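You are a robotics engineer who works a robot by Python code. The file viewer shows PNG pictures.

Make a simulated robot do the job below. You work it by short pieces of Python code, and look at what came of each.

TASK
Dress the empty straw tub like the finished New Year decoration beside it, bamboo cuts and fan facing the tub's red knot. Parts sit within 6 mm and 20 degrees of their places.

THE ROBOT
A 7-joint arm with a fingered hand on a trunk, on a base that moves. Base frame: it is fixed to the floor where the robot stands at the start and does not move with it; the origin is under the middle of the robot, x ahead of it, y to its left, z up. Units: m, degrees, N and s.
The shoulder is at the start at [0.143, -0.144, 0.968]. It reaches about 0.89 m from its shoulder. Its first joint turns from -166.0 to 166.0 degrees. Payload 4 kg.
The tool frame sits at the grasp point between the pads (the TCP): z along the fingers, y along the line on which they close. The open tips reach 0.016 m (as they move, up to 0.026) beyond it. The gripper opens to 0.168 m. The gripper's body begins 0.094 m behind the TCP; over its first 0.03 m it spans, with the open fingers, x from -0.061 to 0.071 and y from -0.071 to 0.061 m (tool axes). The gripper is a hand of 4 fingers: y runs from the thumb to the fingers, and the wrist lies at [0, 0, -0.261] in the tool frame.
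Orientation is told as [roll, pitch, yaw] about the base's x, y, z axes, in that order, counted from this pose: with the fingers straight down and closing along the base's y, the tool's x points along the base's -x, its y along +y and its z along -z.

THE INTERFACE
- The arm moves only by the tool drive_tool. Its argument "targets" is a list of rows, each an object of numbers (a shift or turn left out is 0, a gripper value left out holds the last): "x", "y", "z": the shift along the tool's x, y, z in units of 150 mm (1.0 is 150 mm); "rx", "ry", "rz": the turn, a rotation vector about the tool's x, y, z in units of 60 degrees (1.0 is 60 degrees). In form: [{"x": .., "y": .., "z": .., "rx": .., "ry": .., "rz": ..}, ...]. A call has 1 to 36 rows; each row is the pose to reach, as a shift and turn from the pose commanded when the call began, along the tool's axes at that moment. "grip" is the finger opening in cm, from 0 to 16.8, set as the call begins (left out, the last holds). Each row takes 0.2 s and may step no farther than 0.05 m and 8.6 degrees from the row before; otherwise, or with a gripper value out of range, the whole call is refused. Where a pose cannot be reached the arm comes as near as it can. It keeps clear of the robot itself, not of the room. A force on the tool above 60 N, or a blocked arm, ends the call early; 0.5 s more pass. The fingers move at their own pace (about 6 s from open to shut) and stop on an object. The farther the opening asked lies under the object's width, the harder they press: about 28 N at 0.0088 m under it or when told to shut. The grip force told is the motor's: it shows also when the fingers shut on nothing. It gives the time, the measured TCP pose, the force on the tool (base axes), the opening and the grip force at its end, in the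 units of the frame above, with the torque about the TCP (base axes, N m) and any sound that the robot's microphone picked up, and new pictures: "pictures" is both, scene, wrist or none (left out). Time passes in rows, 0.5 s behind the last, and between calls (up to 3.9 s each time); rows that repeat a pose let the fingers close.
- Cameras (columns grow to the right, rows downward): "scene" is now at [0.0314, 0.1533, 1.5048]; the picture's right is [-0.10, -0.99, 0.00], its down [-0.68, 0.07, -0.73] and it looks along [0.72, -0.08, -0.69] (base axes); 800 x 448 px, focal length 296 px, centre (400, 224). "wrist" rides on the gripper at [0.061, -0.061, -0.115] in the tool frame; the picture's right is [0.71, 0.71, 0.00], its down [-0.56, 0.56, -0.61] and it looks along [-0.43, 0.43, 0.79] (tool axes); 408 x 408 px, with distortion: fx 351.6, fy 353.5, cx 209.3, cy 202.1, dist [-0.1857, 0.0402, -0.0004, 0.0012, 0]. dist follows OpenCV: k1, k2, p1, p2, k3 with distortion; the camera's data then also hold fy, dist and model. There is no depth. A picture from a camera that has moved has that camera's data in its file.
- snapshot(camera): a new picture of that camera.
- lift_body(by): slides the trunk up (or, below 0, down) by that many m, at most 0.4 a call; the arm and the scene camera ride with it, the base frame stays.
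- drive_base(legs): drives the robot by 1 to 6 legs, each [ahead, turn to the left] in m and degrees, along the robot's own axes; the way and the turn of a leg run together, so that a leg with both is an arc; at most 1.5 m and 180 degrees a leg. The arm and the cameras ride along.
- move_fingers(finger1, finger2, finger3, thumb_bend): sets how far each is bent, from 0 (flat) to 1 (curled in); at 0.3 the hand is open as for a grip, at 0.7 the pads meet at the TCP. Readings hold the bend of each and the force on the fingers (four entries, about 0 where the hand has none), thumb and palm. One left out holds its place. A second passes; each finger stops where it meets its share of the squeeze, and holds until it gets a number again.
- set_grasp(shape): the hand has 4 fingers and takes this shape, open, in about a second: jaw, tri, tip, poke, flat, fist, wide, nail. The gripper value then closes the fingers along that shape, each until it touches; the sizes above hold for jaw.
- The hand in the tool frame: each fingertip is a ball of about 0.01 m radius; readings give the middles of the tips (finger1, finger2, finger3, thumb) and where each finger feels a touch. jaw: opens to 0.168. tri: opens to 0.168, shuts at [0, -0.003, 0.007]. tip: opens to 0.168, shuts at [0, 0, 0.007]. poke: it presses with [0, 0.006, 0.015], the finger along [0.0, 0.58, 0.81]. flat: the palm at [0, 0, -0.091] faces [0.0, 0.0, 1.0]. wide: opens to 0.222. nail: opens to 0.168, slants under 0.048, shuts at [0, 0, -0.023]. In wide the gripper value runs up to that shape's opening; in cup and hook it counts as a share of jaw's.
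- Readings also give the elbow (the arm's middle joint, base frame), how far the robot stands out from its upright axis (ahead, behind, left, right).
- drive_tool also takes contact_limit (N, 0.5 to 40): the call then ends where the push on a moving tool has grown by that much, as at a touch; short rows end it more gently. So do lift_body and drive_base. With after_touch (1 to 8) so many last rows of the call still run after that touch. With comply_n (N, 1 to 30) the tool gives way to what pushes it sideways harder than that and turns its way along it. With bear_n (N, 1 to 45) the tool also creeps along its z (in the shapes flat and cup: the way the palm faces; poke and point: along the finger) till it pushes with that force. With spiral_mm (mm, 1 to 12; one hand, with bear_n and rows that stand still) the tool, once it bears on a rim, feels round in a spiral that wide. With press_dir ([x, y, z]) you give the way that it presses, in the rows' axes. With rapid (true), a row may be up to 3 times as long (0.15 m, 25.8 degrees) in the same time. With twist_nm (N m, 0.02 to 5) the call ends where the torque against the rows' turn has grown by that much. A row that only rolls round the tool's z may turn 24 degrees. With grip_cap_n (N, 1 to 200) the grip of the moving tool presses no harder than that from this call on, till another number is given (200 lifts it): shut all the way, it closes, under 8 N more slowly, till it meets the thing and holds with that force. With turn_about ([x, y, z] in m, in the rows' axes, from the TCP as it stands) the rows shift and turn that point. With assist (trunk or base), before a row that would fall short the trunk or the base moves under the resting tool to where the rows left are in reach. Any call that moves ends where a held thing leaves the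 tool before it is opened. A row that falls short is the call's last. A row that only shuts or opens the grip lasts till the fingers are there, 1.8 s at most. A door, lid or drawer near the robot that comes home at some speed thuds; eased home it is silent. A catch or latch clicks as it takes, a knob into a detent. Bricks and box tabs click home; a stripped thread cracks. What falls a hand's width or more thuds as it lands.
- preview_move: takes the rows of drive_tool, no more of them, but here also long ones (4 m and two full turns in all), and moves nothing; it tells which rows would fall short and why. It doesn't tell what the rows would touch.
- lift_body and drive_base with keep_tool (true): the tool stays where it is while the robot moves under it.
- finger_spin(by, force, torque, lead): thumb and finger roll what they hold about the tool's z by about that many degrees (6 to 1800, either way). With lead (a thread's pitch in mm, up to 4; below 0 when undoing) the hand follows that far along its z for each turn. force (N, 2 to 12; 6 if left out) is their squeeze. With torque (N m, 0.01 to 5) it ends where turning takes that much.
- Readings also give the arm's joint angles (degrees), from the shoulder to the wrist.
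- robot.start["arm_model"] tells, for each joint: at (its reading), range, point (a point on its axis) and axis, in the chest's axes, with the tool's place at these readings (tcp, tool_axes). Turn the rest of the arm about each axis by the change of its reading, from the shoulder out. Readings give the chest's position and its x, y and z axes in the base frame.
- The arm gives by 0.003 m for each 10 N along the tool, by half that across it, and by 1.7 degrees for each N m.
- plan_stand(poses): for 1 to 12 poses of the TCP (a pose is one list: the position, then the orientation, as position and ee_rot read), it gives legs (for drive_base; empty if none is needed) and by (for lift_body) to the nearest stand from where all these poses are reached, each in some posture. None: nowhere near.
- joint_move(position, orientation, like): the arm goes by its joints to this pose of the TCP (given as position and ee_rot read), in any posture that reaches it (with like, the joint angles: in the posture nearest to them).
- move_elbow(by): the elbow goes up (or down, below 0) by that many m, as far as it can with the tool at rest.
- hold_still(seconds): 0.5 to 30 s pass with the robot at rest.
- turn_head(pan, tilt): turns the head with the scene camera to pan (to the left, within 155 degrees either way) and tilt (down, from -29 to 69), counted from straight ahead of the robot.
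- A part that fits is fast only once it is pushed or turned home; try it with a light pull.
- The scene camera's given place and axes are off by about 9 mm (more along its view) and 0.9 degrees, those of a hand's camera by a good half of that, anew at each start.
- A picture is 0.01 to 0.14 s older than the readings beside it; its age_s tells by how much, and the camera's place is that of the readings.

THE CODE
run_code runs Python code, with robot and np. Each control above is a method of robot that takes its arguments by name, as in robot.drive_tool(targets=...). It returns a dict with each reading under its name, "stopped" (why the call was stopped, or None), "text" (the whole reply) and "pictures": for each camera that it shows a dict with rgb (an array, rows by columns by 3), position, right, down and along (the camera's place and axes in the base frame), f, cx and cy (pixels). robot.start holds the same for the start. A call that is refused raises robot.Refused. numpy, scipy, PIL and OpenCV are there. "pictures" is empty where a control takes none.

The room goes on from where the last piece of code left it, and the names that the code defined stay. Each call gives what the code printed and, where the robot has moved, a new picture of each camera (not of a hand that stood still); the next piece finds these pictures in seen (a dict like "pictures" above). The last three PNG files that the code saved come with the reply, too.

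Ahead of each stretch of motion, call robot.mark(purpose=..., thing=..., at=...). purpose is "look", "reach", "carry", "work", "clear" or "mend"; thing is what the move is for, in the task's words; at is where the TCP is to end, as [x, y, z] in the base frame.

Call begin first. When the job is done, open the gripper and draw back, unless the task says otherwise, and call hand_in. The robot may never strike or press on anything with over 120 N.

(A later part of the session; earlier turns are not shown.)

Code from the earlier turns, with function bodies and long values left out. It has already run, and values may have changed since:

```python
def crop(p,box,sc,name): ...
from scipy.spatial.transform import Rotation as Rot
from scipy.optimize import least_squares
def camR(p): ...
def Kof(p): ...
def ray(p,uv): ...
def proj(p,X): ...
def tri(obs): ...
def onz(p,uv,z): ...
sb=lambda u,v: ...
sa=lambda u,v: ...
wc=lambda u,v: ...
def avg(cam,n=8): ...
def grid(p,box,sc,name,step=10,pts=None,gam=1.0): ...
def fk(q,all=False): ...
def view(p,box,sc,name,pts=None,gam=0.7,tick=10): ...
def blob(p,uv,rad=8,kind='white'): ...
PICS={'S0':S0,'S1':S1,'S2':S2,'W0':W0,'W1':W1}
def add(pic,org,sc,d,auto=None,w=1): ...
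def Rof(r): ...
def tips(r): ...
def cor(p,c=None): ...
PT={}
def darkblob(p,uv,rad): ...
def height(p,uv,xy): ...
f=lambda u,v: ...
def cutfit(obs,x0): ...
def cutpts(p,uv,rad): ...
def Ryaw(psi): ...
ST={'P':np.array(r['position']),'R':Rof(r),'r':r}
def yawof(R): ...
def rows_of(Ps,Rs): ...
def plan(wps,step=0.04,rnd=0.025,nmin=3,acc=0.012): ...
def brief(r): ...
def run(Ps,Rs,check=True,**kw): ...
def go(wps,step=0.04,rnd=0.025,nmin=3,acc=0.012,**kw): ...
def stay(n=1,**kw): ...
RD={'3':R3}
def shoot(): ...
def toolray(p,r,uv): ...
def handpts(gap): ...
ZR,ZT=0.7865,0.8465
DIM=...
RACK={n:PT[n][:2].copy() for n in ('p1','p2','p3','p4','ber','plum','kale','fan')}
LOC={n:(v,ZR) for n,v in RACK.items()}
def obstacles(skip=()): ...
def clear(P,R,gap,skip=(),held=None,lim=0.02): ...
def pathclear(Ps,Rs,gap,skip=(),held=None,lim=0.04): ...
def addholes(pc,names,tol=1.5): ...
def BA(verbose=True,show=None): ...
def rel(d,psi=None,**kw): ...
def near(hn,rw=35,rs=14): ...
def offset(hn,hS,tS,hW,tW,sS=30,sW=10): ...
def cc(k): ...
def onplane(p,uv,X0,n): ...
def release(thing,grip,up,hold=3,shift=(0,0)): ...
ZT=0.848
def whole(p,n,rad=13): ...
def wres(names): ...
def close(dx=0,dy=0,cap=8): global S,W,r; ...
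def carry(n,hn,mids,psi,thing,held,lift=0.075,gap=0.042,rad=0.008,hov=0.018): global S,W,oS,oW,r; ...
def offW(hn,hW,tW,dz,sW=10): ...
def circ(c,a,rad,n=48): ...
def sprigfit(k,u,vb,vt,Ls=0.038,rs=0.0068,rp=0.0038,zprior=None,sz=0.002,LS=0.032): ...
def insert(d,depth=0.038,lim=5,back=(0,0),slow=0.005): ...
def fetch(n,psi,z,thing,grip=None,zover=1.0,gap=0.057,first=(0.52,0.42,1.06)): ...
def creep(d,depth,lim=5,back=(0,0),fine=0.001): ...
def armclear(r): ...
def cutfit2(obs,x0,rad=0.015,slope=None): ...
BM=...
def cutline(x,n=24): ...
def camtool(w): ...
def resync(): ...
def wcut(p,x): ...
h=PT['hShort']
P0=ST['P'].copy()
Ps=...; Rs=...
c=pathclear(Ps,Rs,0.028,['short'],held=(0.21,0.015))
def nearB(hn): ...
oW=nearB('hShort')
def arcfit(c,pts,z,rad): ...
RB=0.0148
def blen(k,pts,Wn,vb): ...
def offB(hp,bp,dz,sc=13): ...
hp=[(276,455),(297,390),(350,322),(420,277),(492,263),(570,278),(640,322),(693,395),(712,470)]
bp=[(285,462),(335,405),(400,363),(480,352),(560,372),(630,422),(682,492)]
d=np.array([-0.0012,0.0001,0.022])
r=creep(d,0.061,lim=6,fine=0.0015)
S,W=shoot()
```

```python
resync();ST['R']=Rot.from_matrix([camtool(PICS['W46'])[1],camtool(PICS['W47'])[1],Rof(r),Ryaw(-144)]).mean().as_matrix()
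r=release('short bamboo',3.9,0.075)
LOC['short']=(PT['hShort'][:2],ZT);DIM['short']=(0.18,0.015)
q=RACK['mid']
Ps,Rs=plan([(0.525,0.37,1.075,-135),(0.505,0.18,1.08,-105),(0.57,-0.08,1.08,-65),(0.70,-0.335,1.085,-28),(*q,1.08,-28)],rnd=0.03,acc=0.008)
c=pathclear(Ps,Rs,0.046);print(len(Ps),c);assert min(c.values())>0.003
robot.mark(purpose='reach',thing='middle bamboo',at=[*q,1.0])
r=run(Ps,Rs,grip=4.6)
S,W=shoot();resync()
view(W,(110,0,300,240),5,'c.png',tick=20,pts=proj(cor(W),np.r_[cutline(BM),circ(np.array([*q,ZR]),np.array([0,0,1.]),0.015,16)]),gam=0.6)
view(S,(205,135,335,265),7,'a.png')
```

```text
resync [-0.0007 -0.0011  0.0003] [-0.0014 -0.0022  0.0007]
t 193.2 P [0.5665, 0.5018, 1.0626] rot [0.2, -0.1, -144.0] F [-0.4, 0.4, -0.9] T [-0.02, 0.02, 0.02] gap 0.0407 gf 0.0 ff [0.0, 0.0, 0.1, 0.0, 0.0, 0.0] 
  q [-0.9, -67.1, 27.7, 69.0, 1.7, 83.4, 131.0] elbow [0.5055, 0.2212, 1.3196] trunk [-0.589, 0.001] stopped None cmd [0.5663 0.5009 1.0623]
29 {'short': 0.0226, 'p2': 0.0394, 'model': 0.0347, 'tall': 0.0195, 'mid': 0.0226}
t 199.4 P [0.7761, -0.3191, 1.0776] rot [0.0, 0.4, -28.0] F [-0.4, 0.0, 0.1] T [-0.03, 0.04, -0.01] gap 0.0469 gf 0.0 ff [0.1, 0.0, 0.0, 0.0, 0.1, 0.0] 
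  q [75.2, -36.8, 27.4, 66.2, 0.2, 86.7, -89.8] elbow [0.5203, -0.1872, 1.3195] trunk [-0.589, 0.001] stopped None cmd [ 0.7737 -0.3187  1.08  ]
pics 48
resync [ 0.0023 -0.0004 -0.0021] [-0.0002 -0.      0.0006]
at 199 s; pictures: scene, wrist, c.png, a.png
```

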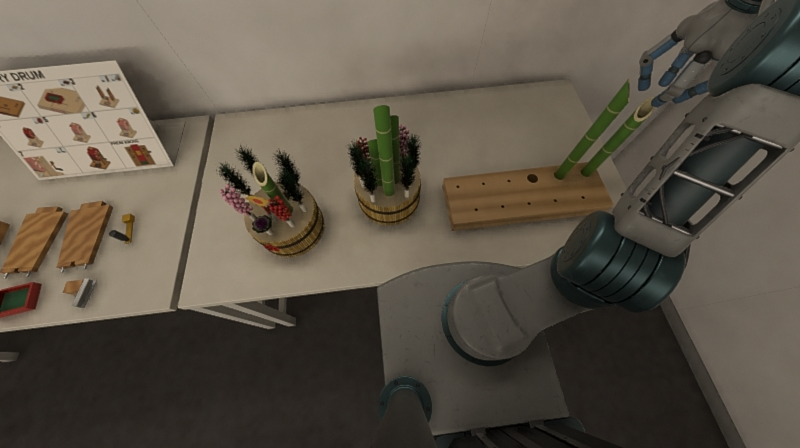

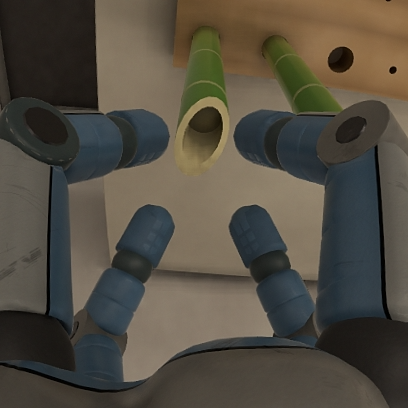

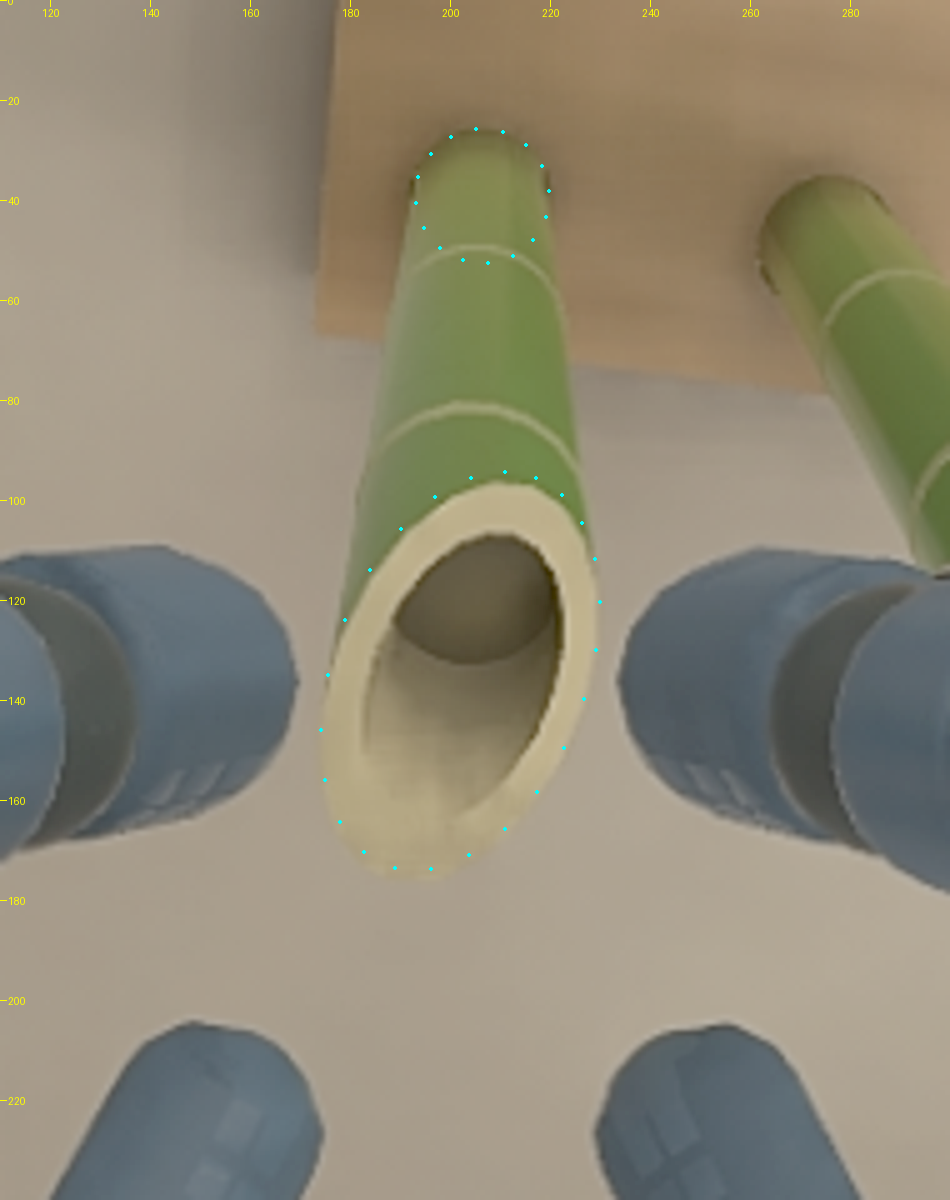

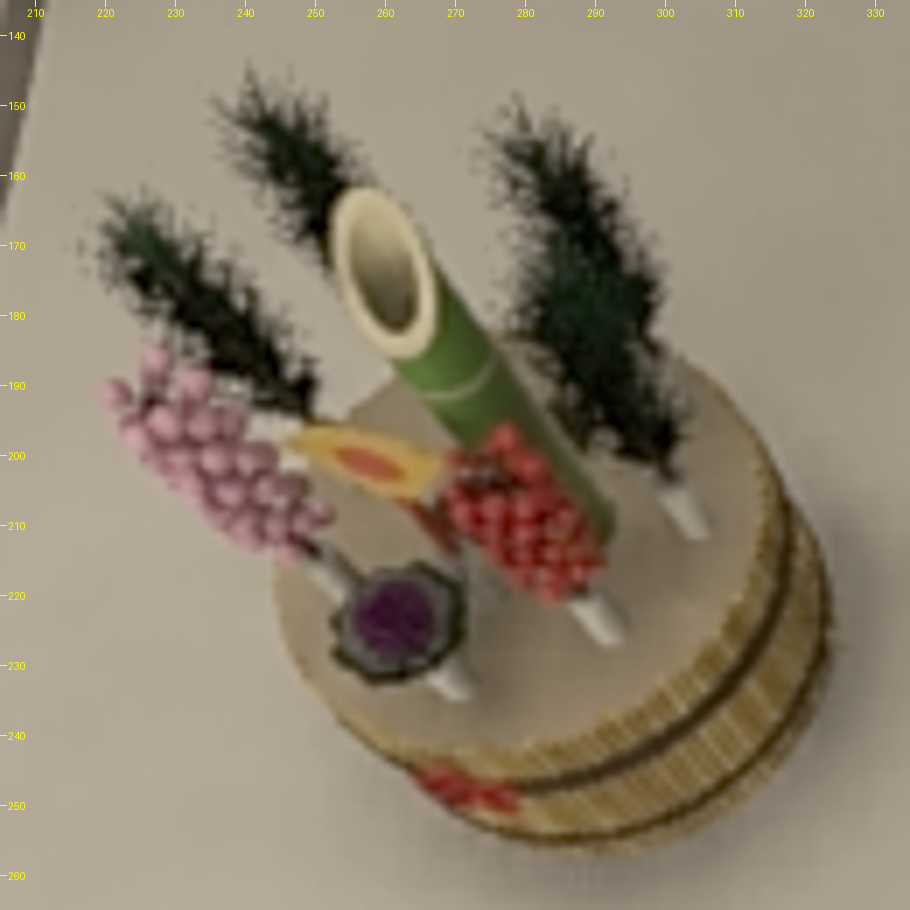

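```python
pts=np.array([(505,482),(550,492),(585,540),(598,615),(582,708),(535,795),(470,862),(415,879),(365,862),(333,810),(322,740),(340,645),(385,560),(440,505)])/5+[110,0]
BM2=cutfit2([(W,pts,1),(PICS['S47'],cutpts(PICS['S47'],(646,109),15),1)],BM)
print(Rot.from_matrix(camtool(W)[1]@ST['R'].T).as_rotvec(degrees=True),Rot.from_matrix(Rof(r)@ST['R'].T).as_rotvec(degrees=True))
ST['R']=Rot.from_matrix([camtool(W)[1],Rof(r),ST['R']]).mean().as_matrix()
q=(BM2[:2]+RACK['mid'])/2;print(q)
r=go([(*q,1.066,-28),(*q,1.001,-28)],step=0.02,acc=0.008,rnd=0.005)
close(0,0,cap=15)
view(W,(60,20,350,330),4,'c.png',tick=20,pts=proj(cor(W),cutline(BM2)),gam=0.6)
```

```text
[ 0.7751 -0.3188  1.0237  2.6327  0.015   1.4979] 150.8 0.25
[ 0.2219  0.3743 -0.0143] [0.1878 0.3532 0.    ]
[ 0.7744 -0.3188]
t 201.3 P [0.7735, -0.319, 1.0001] rot [0.3, 0.0, -28.1] F [0.5, 0.2, -0.3] T [0.02, 0.01, -0.03] gap 0.0469 gf 0.0 ff [0.0, 0.0, 0.0, 0.2, 0.0, 0.0] 
  q [78.6, -40.8, 29.3, 78.8, -0.8, 71.9, -88.3] elbow [0.5201, -0.1907, 1.3161] trunk [-0.589, 0.001] stopped None cmd [ 0.7744 -0.3188  1.001 ]
t 203.0 P [0.7736, -0.3191, 0.9996] rot [0.3, 0.0, -28.1] F [0.1, 0.8, -0.7] T [0.0, 0.01, 0.0] gap 0.0281 gf 10.8 ff [9.3, 9.7, 9.0, 0.0, 9.5, 0.0] 
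  q [78.6, -40.8, 29.3, 78.8, -0.9, 71.8, -88.3] elbow [0.5201, -0.1907, 1.3161] trunk [-0.589, 0.001] stopped None cmd [ 0.7744 -0.3188  1.001 ]
  > mean force: [0.01, -0.05, 0.12]
  > touch: [[0.0136, -0.0001, 0.006], [-0.0012, 0.0146, 0.0057], [-0.0158, -0.0016, 0.0054], [-0.0008, -0.0161, 0.0057]]
pics 49
[[0.0215, -0.0003, 0.0061], [0.0, 0.0215, 0.007], [-0.0232, 0.0009, 0.0062], [-0.0002, -0.0218, 0.0058]]
at 203 s; pictures: scene, wrist, c.png
```

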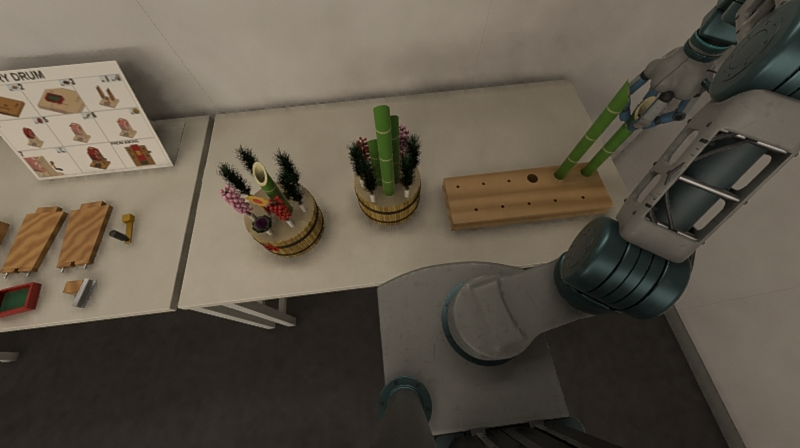

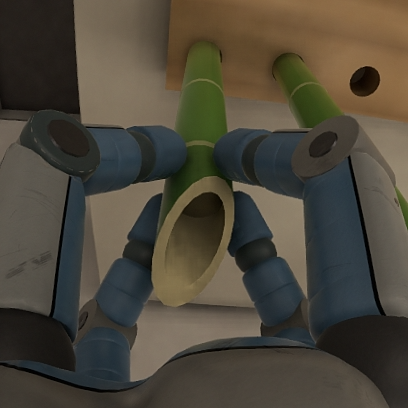

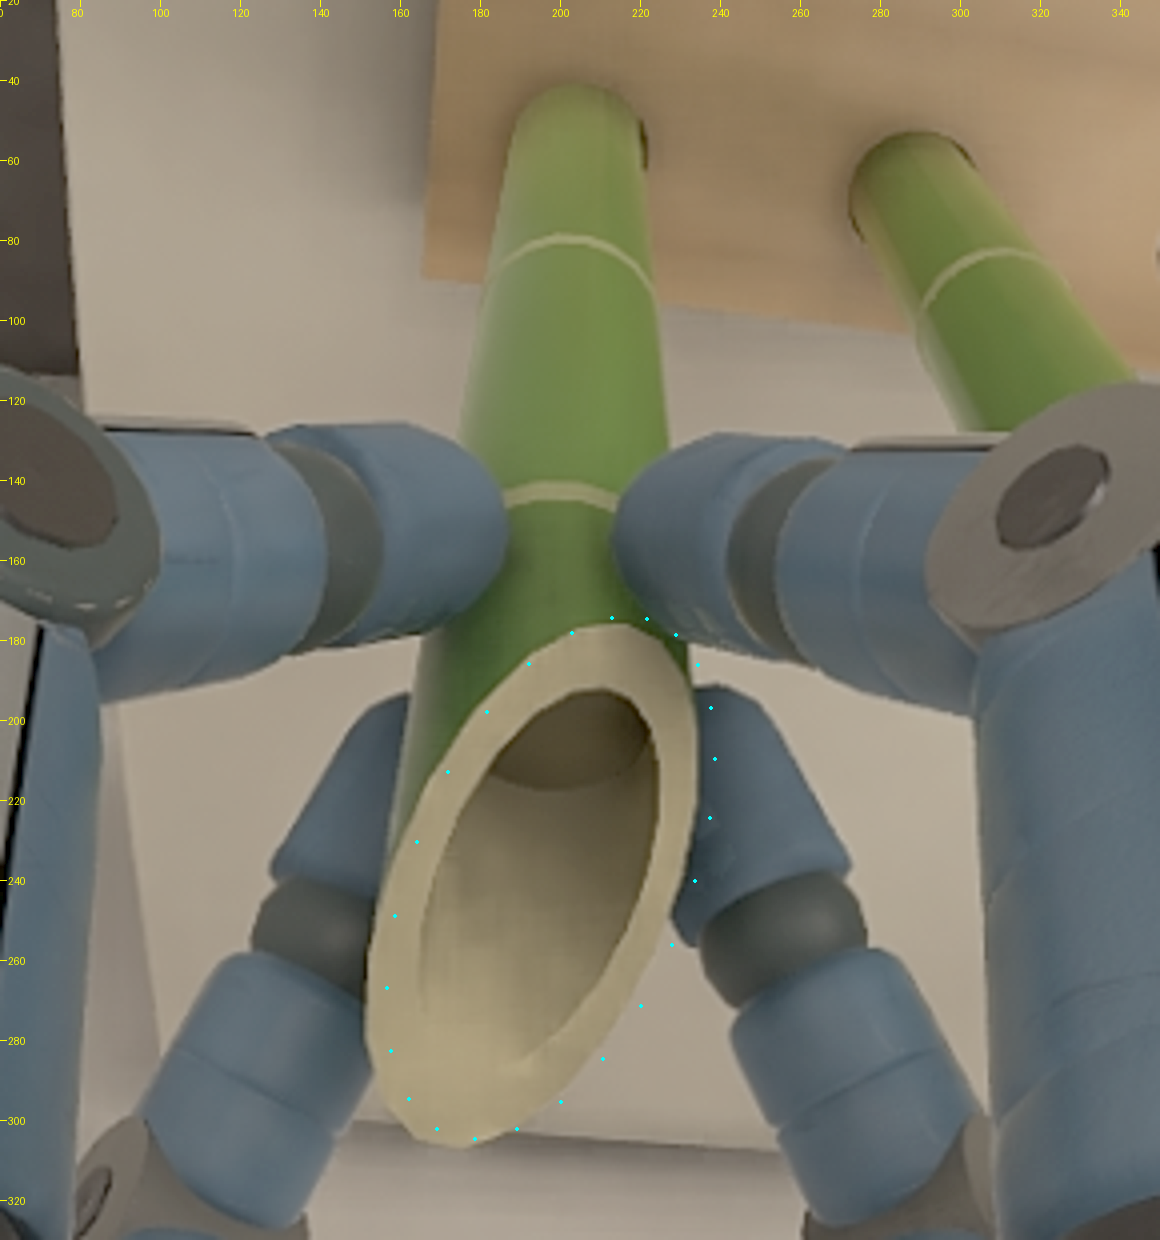

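```python
P0=ST['P'].copy();h=PT['hMid']
Ps,Rs=plan([(P0[0],P0[1],1.075,-28),(0.67,-0.325,1.11,-26),(0.56,-0.05,1.116,-18),(0.51,0.2,1.116,-10),(0.55,0.37,1.116,-3.6),(0.66,0.40,1.116,-3.6),(0.685,0.47,1.116,-3.6),(0.672,0.5125,1.116,-3.6)],rnd=0.03,acc=0.008)
c=pathclear(Ps,Rs,0.028,['mid'],held=(0.25,0.015));print(len(Ps),c);assert min(c.values())>0.003
robot.mark(purpose='carry',thing='middle bamboo',at=[h[0],h[1],1.039])
r=run(Ps,Rs);print(armclear(r))
S,W=shoot();print(camtool(W)[0])
view(W,(0,0,408,408),3,'c.png',tick=20,gam=0.55);view(S,(205,55,345,265),5,'a.png')
```

```text
34 {'tall': 0.0199, 'model': 0.0267, 'p2': 0.0392, 'p3': 0.0207, 'p4': 0.0257}
t 210.3 P [0.6703, 0.5119, 1.1154] rot [-0.2, 0.1, -3.3] F [0.1, -1.0, -0.1] T [0.0, 0.02, -0.02] gap 0.0282 gf 14.6 ff [12.8, 13.5, 13.5, 0.0, 13.1, 0.0] 
  q [-22.4, -27.7, 29.7, 55.1, 0.6, 95.4, -26.3] elbow [0.5339, 0.2672, 1.317] trunk [-0.589, 0.001] stopped None cmd [0.672  0.5125 1.116 ]
  > touch: [[0.0138, -0.0002, 0.0064], [-0.0009, 0.014, 0.0061], [-0.0161, -0.0007, 0.0065], [-0.0019, -0.0157, 0.0067]]
{'tall': 0.461, 'model': 0.146}
pics 50
[0.6696 0.5118 1.1154]
at 210 s; pictures: scene, wrist, c.png, a.png
```

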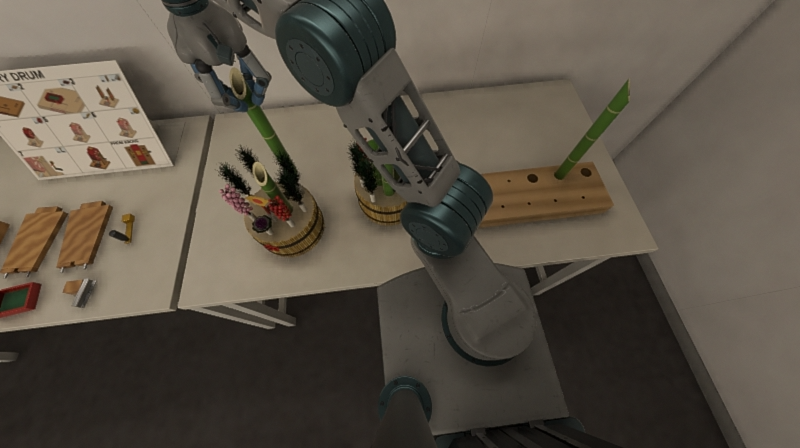

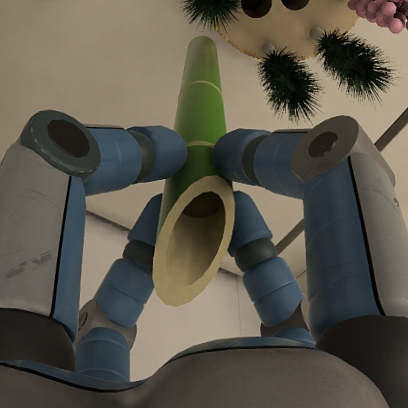

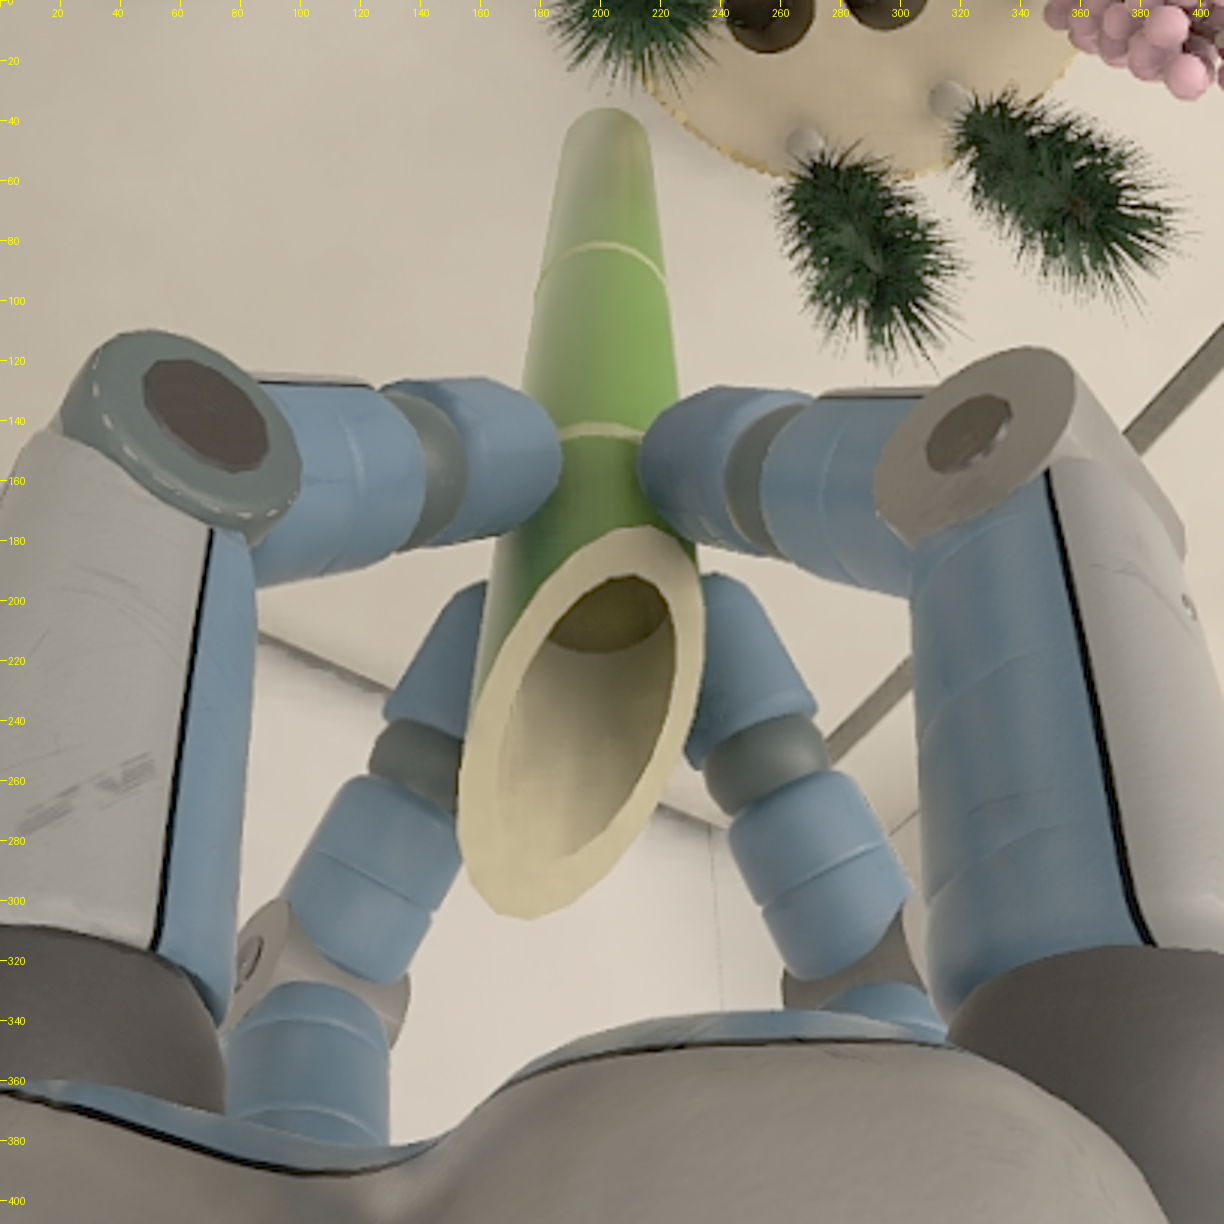

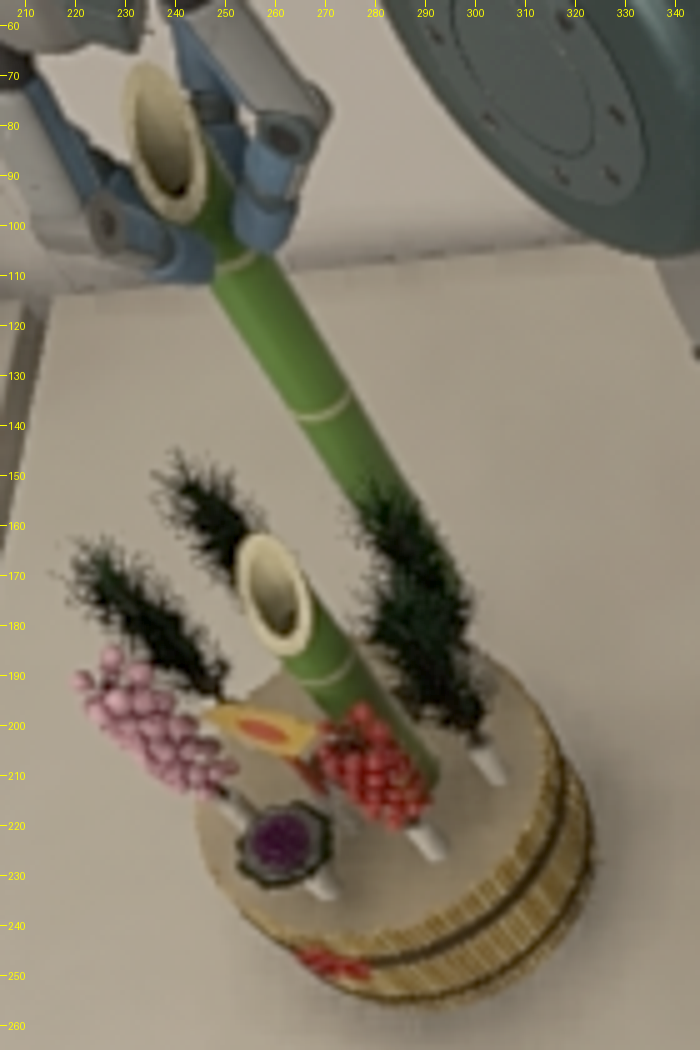

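```python
c=cor(W)
F,e=arcfit(c,np.array([(566,138),(582,116),(607,107),(633,116),(649,140)])/3,1.1154-0.25,RB);print('foot',F,e)
X=np.array([onz(c,np.array(q)/3,ZT)[:2] for q in [(735,35),(750,49),(770,53),(795,44),(812,20)]]);s=least_squares(lambda x:np.linalg.norm(X-x,axis=1)-0.0158,PT['hTall'][:2]);e1=s.x-PT['hTall'][:2]
e2=(onz(c,(804/3,144/3),ZT)-PT['hBL'])[:2];e3=(onz(c,(947/3,97/3),ZT)-PT['hL'])[:2];print(e1,e2,e3)
eb=(e1+e2+e3)/3;fo=F[:2]-eb-ST['P'][:2];go_=camtool(W)[0][:2]-eb-ST['P'][:2];print('foot-cmd',fo,'grip-cmd',go_)
print('pine tops',onz(c,(882/3,272/3),ZT+0.135)[:2]-eb-PT['hBL'][:2],onz(c,(1082/3,210/3),ZT+0.135)[:2]-eb-PT['hL'][:2])
mo=0.6*fo+0.4*go_;assert np.linalg.norm(mo)<0.006
z=1.114
Ps,Rs=plan([(*(np.array([0.6244,0.5164])-mo),z,-3.6),(*(np.array([0.605,0.519])-mo),z,-3.6),(*(np.array([0.589,0.5345])-mo),z,-3.6),(*(h[:2]-fo),1.11,-3.6)],step=0.012,acc=0.005,rnd=0.008)
print(len(Ps),pathclear(Ps,Rs,0.028,['mid'],held=(0.25,0.015)))
r=run(Ps,Rs);print(armclear(r))
S,W=shoot();oW=nearB('hMid');print(camtool(W)[0])
```

```text
foot [0.6729 0.5089 0.8654] [-0.  -0.1  0.2 -0.  -0.1]
[-0.0018 -0.    ] [-0.0017  0.0008] [-0.0022  0.0002]
foot-cmd [ 0.0028 -0.0039] grip-cmd [-0.0005 -0.001 ]
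pine tops [0.0001 0.001 ] [ 0.001  -0.0002]
12 {'p3': 0.008, 'p4': 0.0026, 'short': 0.0102, 'p1': 0.0043, 'p2': 0.0367, 'fan': 0.0108, 'plum': 0.0125, 'kale': 0.03}
t 213.3 P [0.5663, 0.5445, 1.1085] rot [-0.2, 0.1, -3.3] F [-0.2, 0.3, 0.1] T [-0.02, -0.01, -0.01] gap 0.0282 gf 14.4 ff [12.7, 13.3, 13.4, 0.1, 13.1, 0.0] 
  q [-23.3, -41.2, 25.9, 62.5, 2.7, 91.8, -14.0] elbow [0.4909, 0.2708, 1.3246] trunk [-0.589, 0.001] stopped None cmd [0.5672 0.5447 1.11  ]
  > touch: [[0.0134, 0.0009, 0.0065], [-0.001, 0.0139, 0.0056], [-0.0163, -0.0002, 0.0061], [-0.0022, -0.0162, 0.0061]]
{'tall': 0.465, 'model': 0.169}
pics 51
origin [159  12] x13
[0.5644 0.5452 1.109 ]
at 213 s; pictures: scene, wrist, b.png, a.png
```

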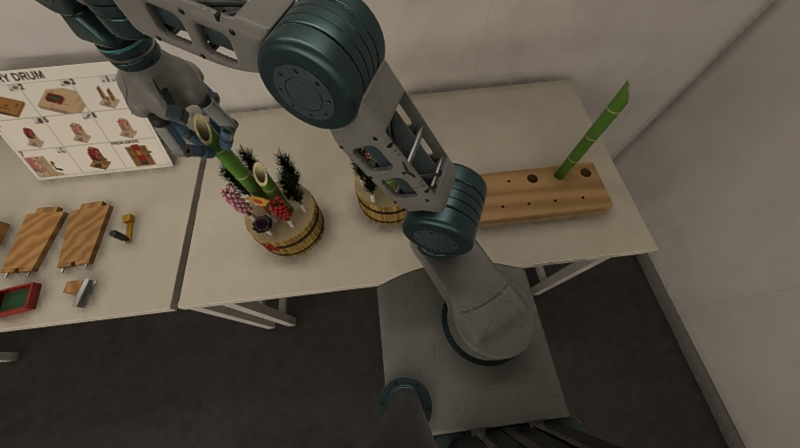

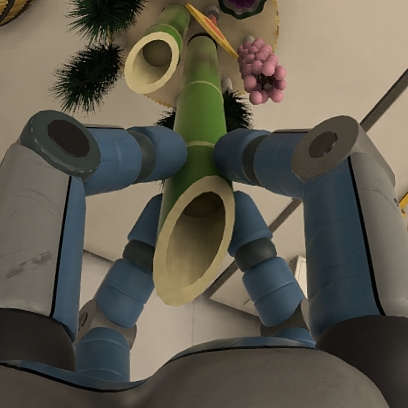

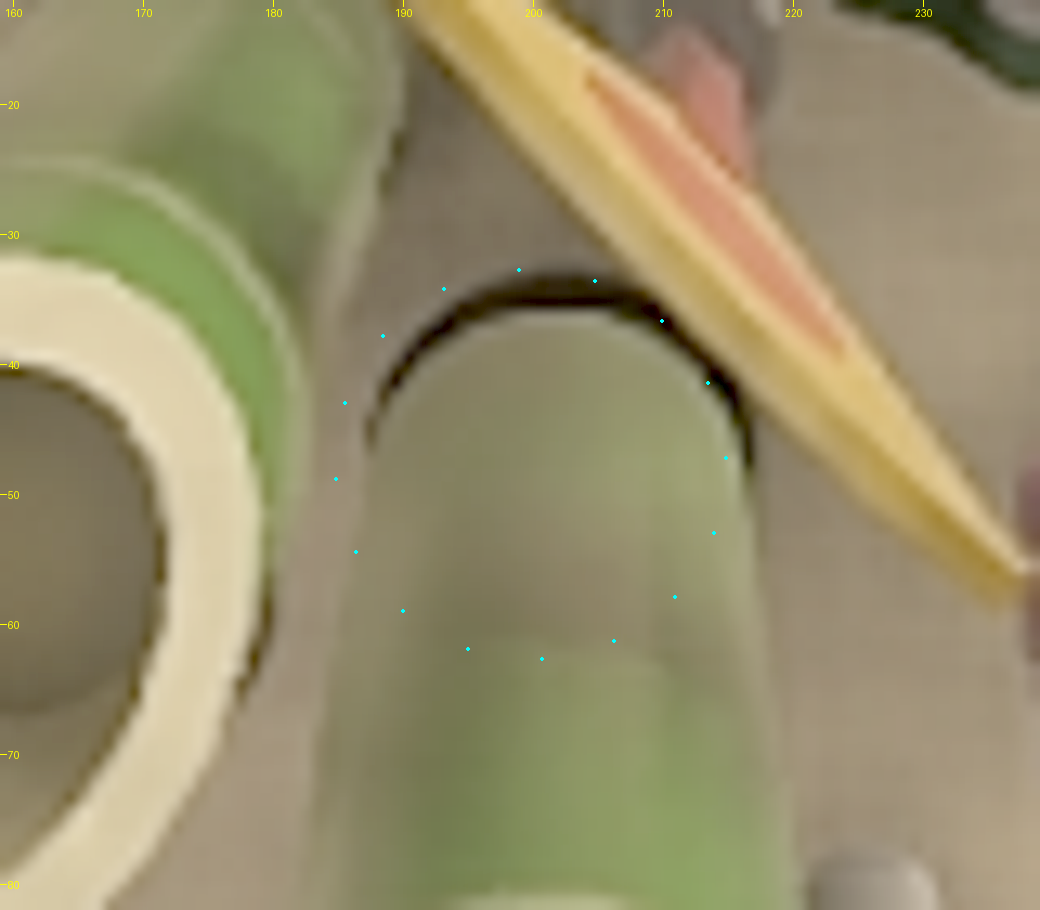

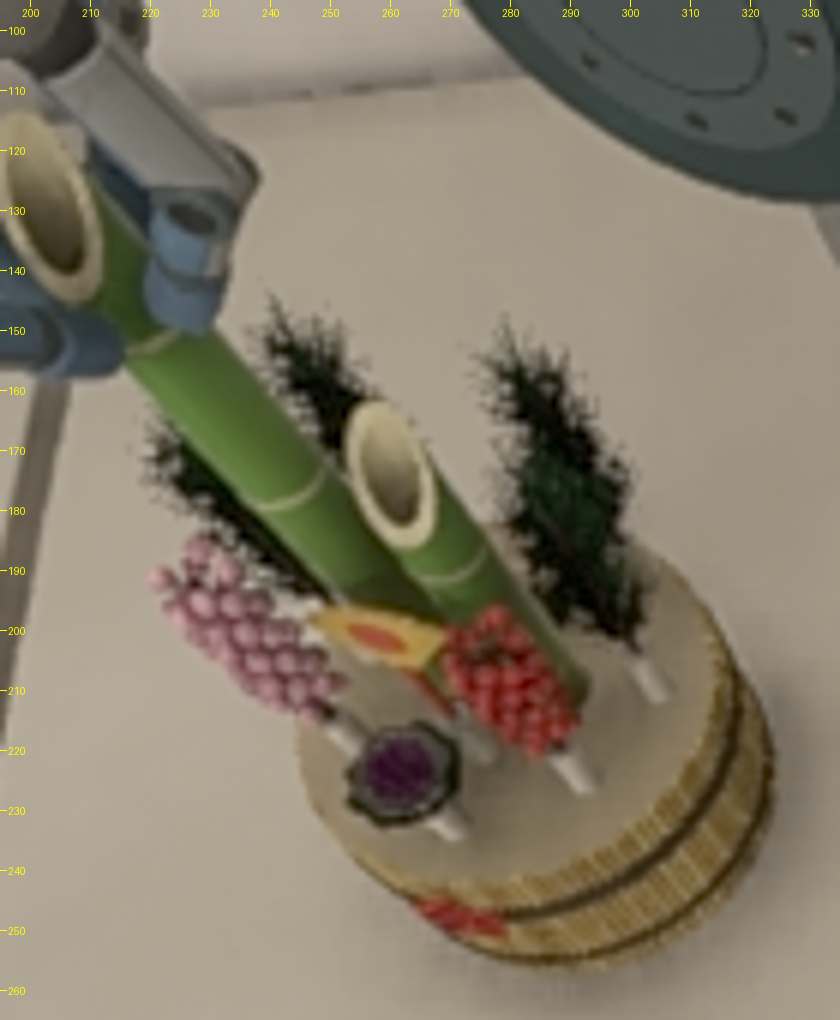

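```python
d=offB([(365,430),(388,368),(435,315),(495,283),(560,273),(625,285),(735,392),(755,455)],[(378,430),(415,372),(475,324),(560,308),(635,325),(700,380),(742,460)],0.011)
assert np.linalg.norm(d[:2])<0.003
r=creep(d,0.061,lim=6,fine=0.0015,back=(0.002,-0.002))
S,W=shoot();view(W,(0,0,408,408),3,'c.png',tick=20,gam=0.55);view(S,(195,95,335,265),6,'a.png')
```

```text
[0.5688 0.5426 0.848 ] [ 0.1  0.1  0.  -0.  -0.   0.  -0.1  0.2] [ 0.1 -0.1  0.1 -0.   0.  -0.2  0.2] foot-hole [-0.0004 -0.0002  0.011 ]
t 217.8 P [0.567, 0.544, 1.041] rot [-0.1, 0.2, -3.3] F [0.7, 0.4, 1.3] T [0.0, -0.01, 0.05] gap 0.028 gf 15.0 ff [13.4, 13.4, 13.6, 0.0, 14.3, 0.1] 
  q [-21.6, -42.3, 25.8, 76.0, -0.7, 78.4, -11.2] elbow [0.4935, 0.2637, 1.325] trunk [-0.589, 0.001] stopped stopped in row 19: the force on the tool changed by as much as was asked; the commanded pose now lies on the row's line, as far along as the tool got cmd [0.567 0.544 1.041]
  > touch: [[0.0137, 0.0002, 0.0056], [-0.0012, 0.0137, 0.006], [-0.0154, -0.001, 0.0062], [-0.0012, -0.0164, 0.0063]]
  > stopped in row 19: the force on the tool changed by as much as was asked; the commanded pose now lies on the row's line, as far along as the tool got
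pics 52
at 218 s; pictures: scene, wrist, c.png, a.png
```

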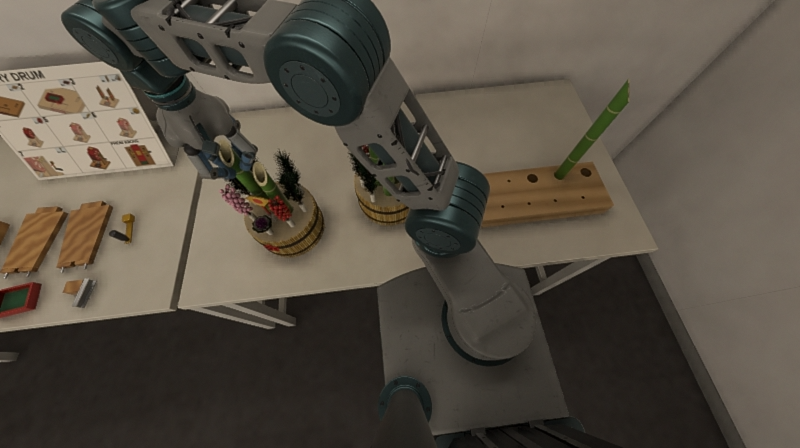

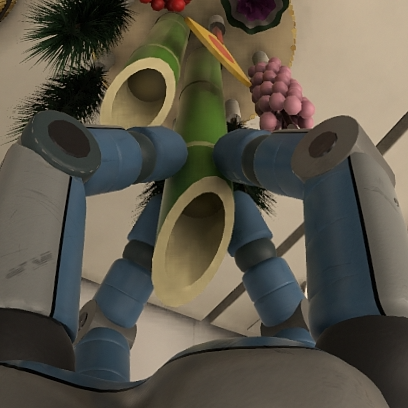

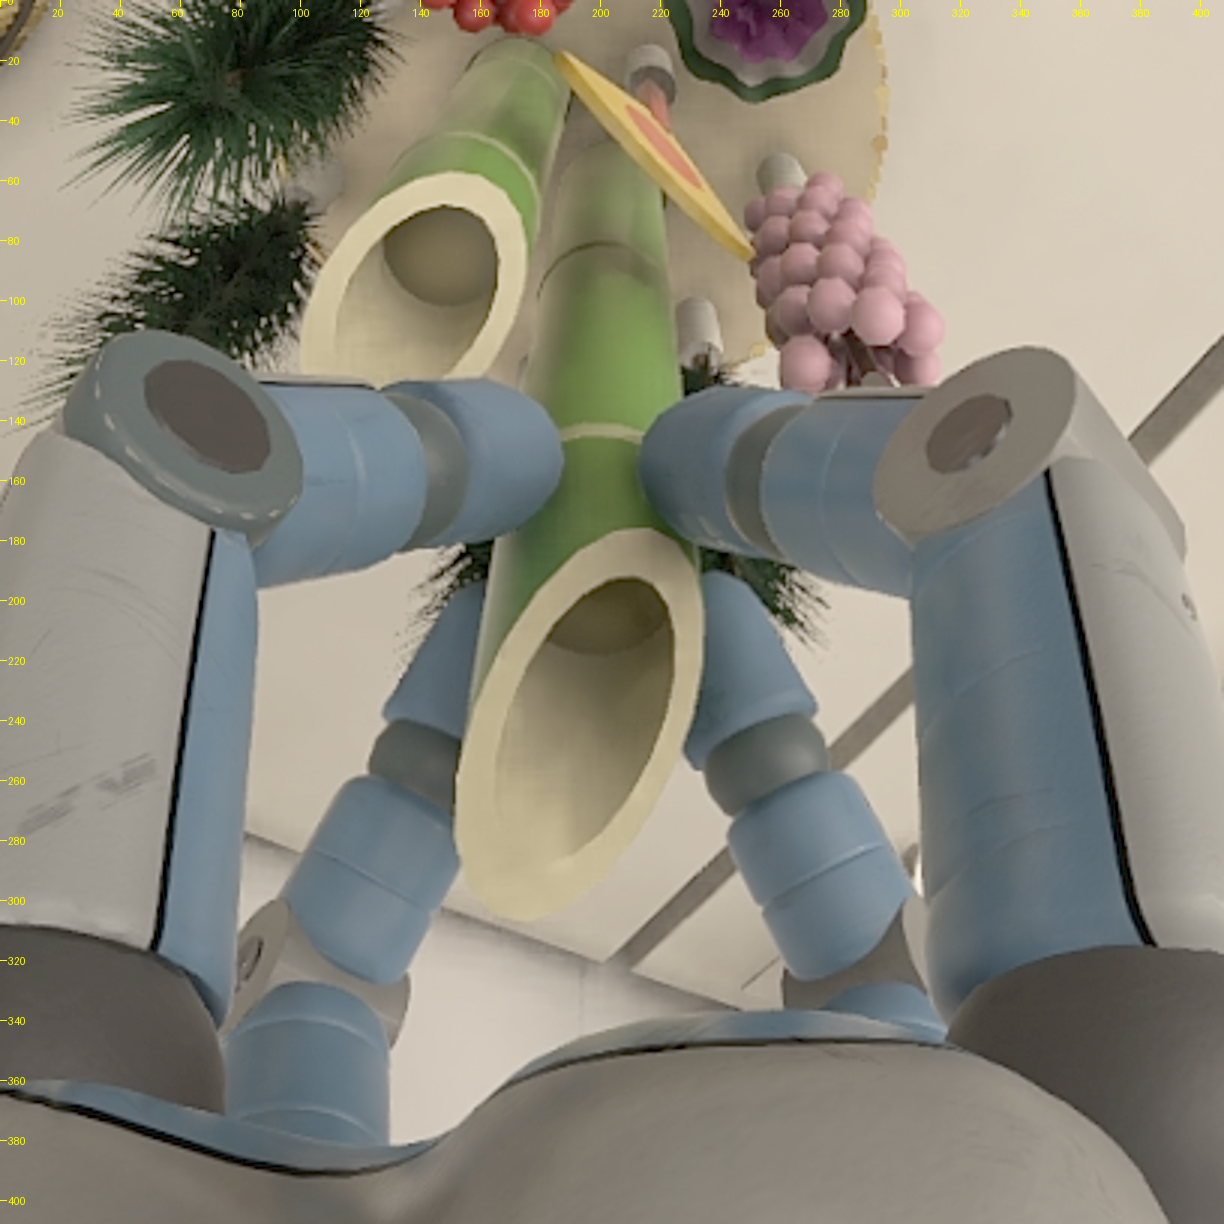

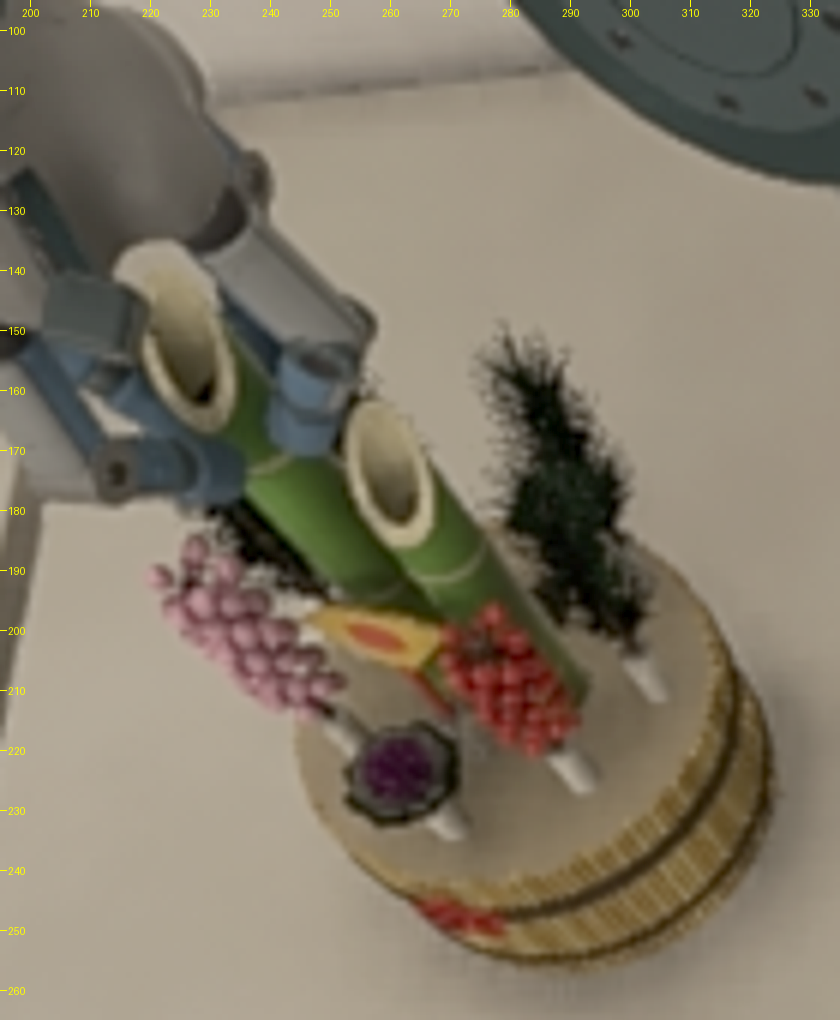

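```python
resync();ST['R']=Rot.from_matrix([camtool(PICS['W51'])[1],camtool(PICS['W52'])[1],Rof(r),Ryaw(-3.6),Ryaw(-3.6)]).mean().as_matrix()
r=release('middle bamboo',4.0,0.08)
LOC['mid']=(PT['hMid'][:2],ZT);DIM['mid']=(0.24,0.015)
q=RACK['tall']
Ps,Rs=plan([(0.53,0.38,1.125,2),(0.51,0.18,1.13,15),(0.59,-0.05,1.135,35),(*q,1.138,53)],rnd=0.05,acc=0.008)
c=pathclear(Ps,Rs,0.046);print(len(Ps),c);assert min(c.values())>0.003
robot.mark(purpose='reach',thing='tall bamboo',at=[*q,1.057])
r=run(Ps,Rs,grip=4.6)
S,W=shoot();resync()
BT=np.array([0.760,-0.241,1.08,np.radians(217.5),0.015,1.49])
view(W,(110,0,300,240),5,'c.png',tick=20,pts=proj(cor(W),np.r_[cutline(BT),circ(np.array([*q,ZR]),np.array([0,0,1.]),0.015,16)]),gam=0.6)
view(S,(195,115,335,265),7,'a.png')
```

```text
resync [ 0.0013 -0.0009  0.0005] [ 0.0026 -0.0018  0.001 ]
t 220.7 P [0.567, 0.5425, 1.1209] rot [-0.1, 0.1, -3.3] F [0.5, 0.0, 0.2] T [0.0, -0.02, 0.01] gap 0.0409 gf 0.0 ff [0.1, 0.0, 0.0, 0.0, 0.1, 0.0] 
  q [-22.2, -42.1, 26.7, 58.7, 1.3, 94.7, -12.8] elbow [0.4936, 0.27, 1.3216] trunk [-0.589, 0.001] stopped None cmd [0.5683 0.5431 1.1215]
27 {'mid': 0.0176, 'model': 0.0351, 'tall': 0.0181}
t 226.3 P [0.7568, -0.2411, 1.1378] rot [0.0, 0.0, 53.0] F [1.3, -0.5, 0.4] T [-0.01, 0.0, 0.01] gap 0.045 gf 0.0 ff [0.0, 0.0, 0.1, 0.0, 0.0, 0.0] 
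  q [70.5, -39.6, 13.7, 73.9, 0.9, 92.5, -164.0] elbow [0.4912, -0.1434, 1.35] trunk [-0.589, 0.001] stopped None cmd [ 0.759  -0.2405  1.138 ]
pics 53
resync [-0.0022 -0.0007  0.0001] [-0.0001 -0.0001  0.0005]
at 226 s; pictures: scene, wrist, c.png, a.png
```

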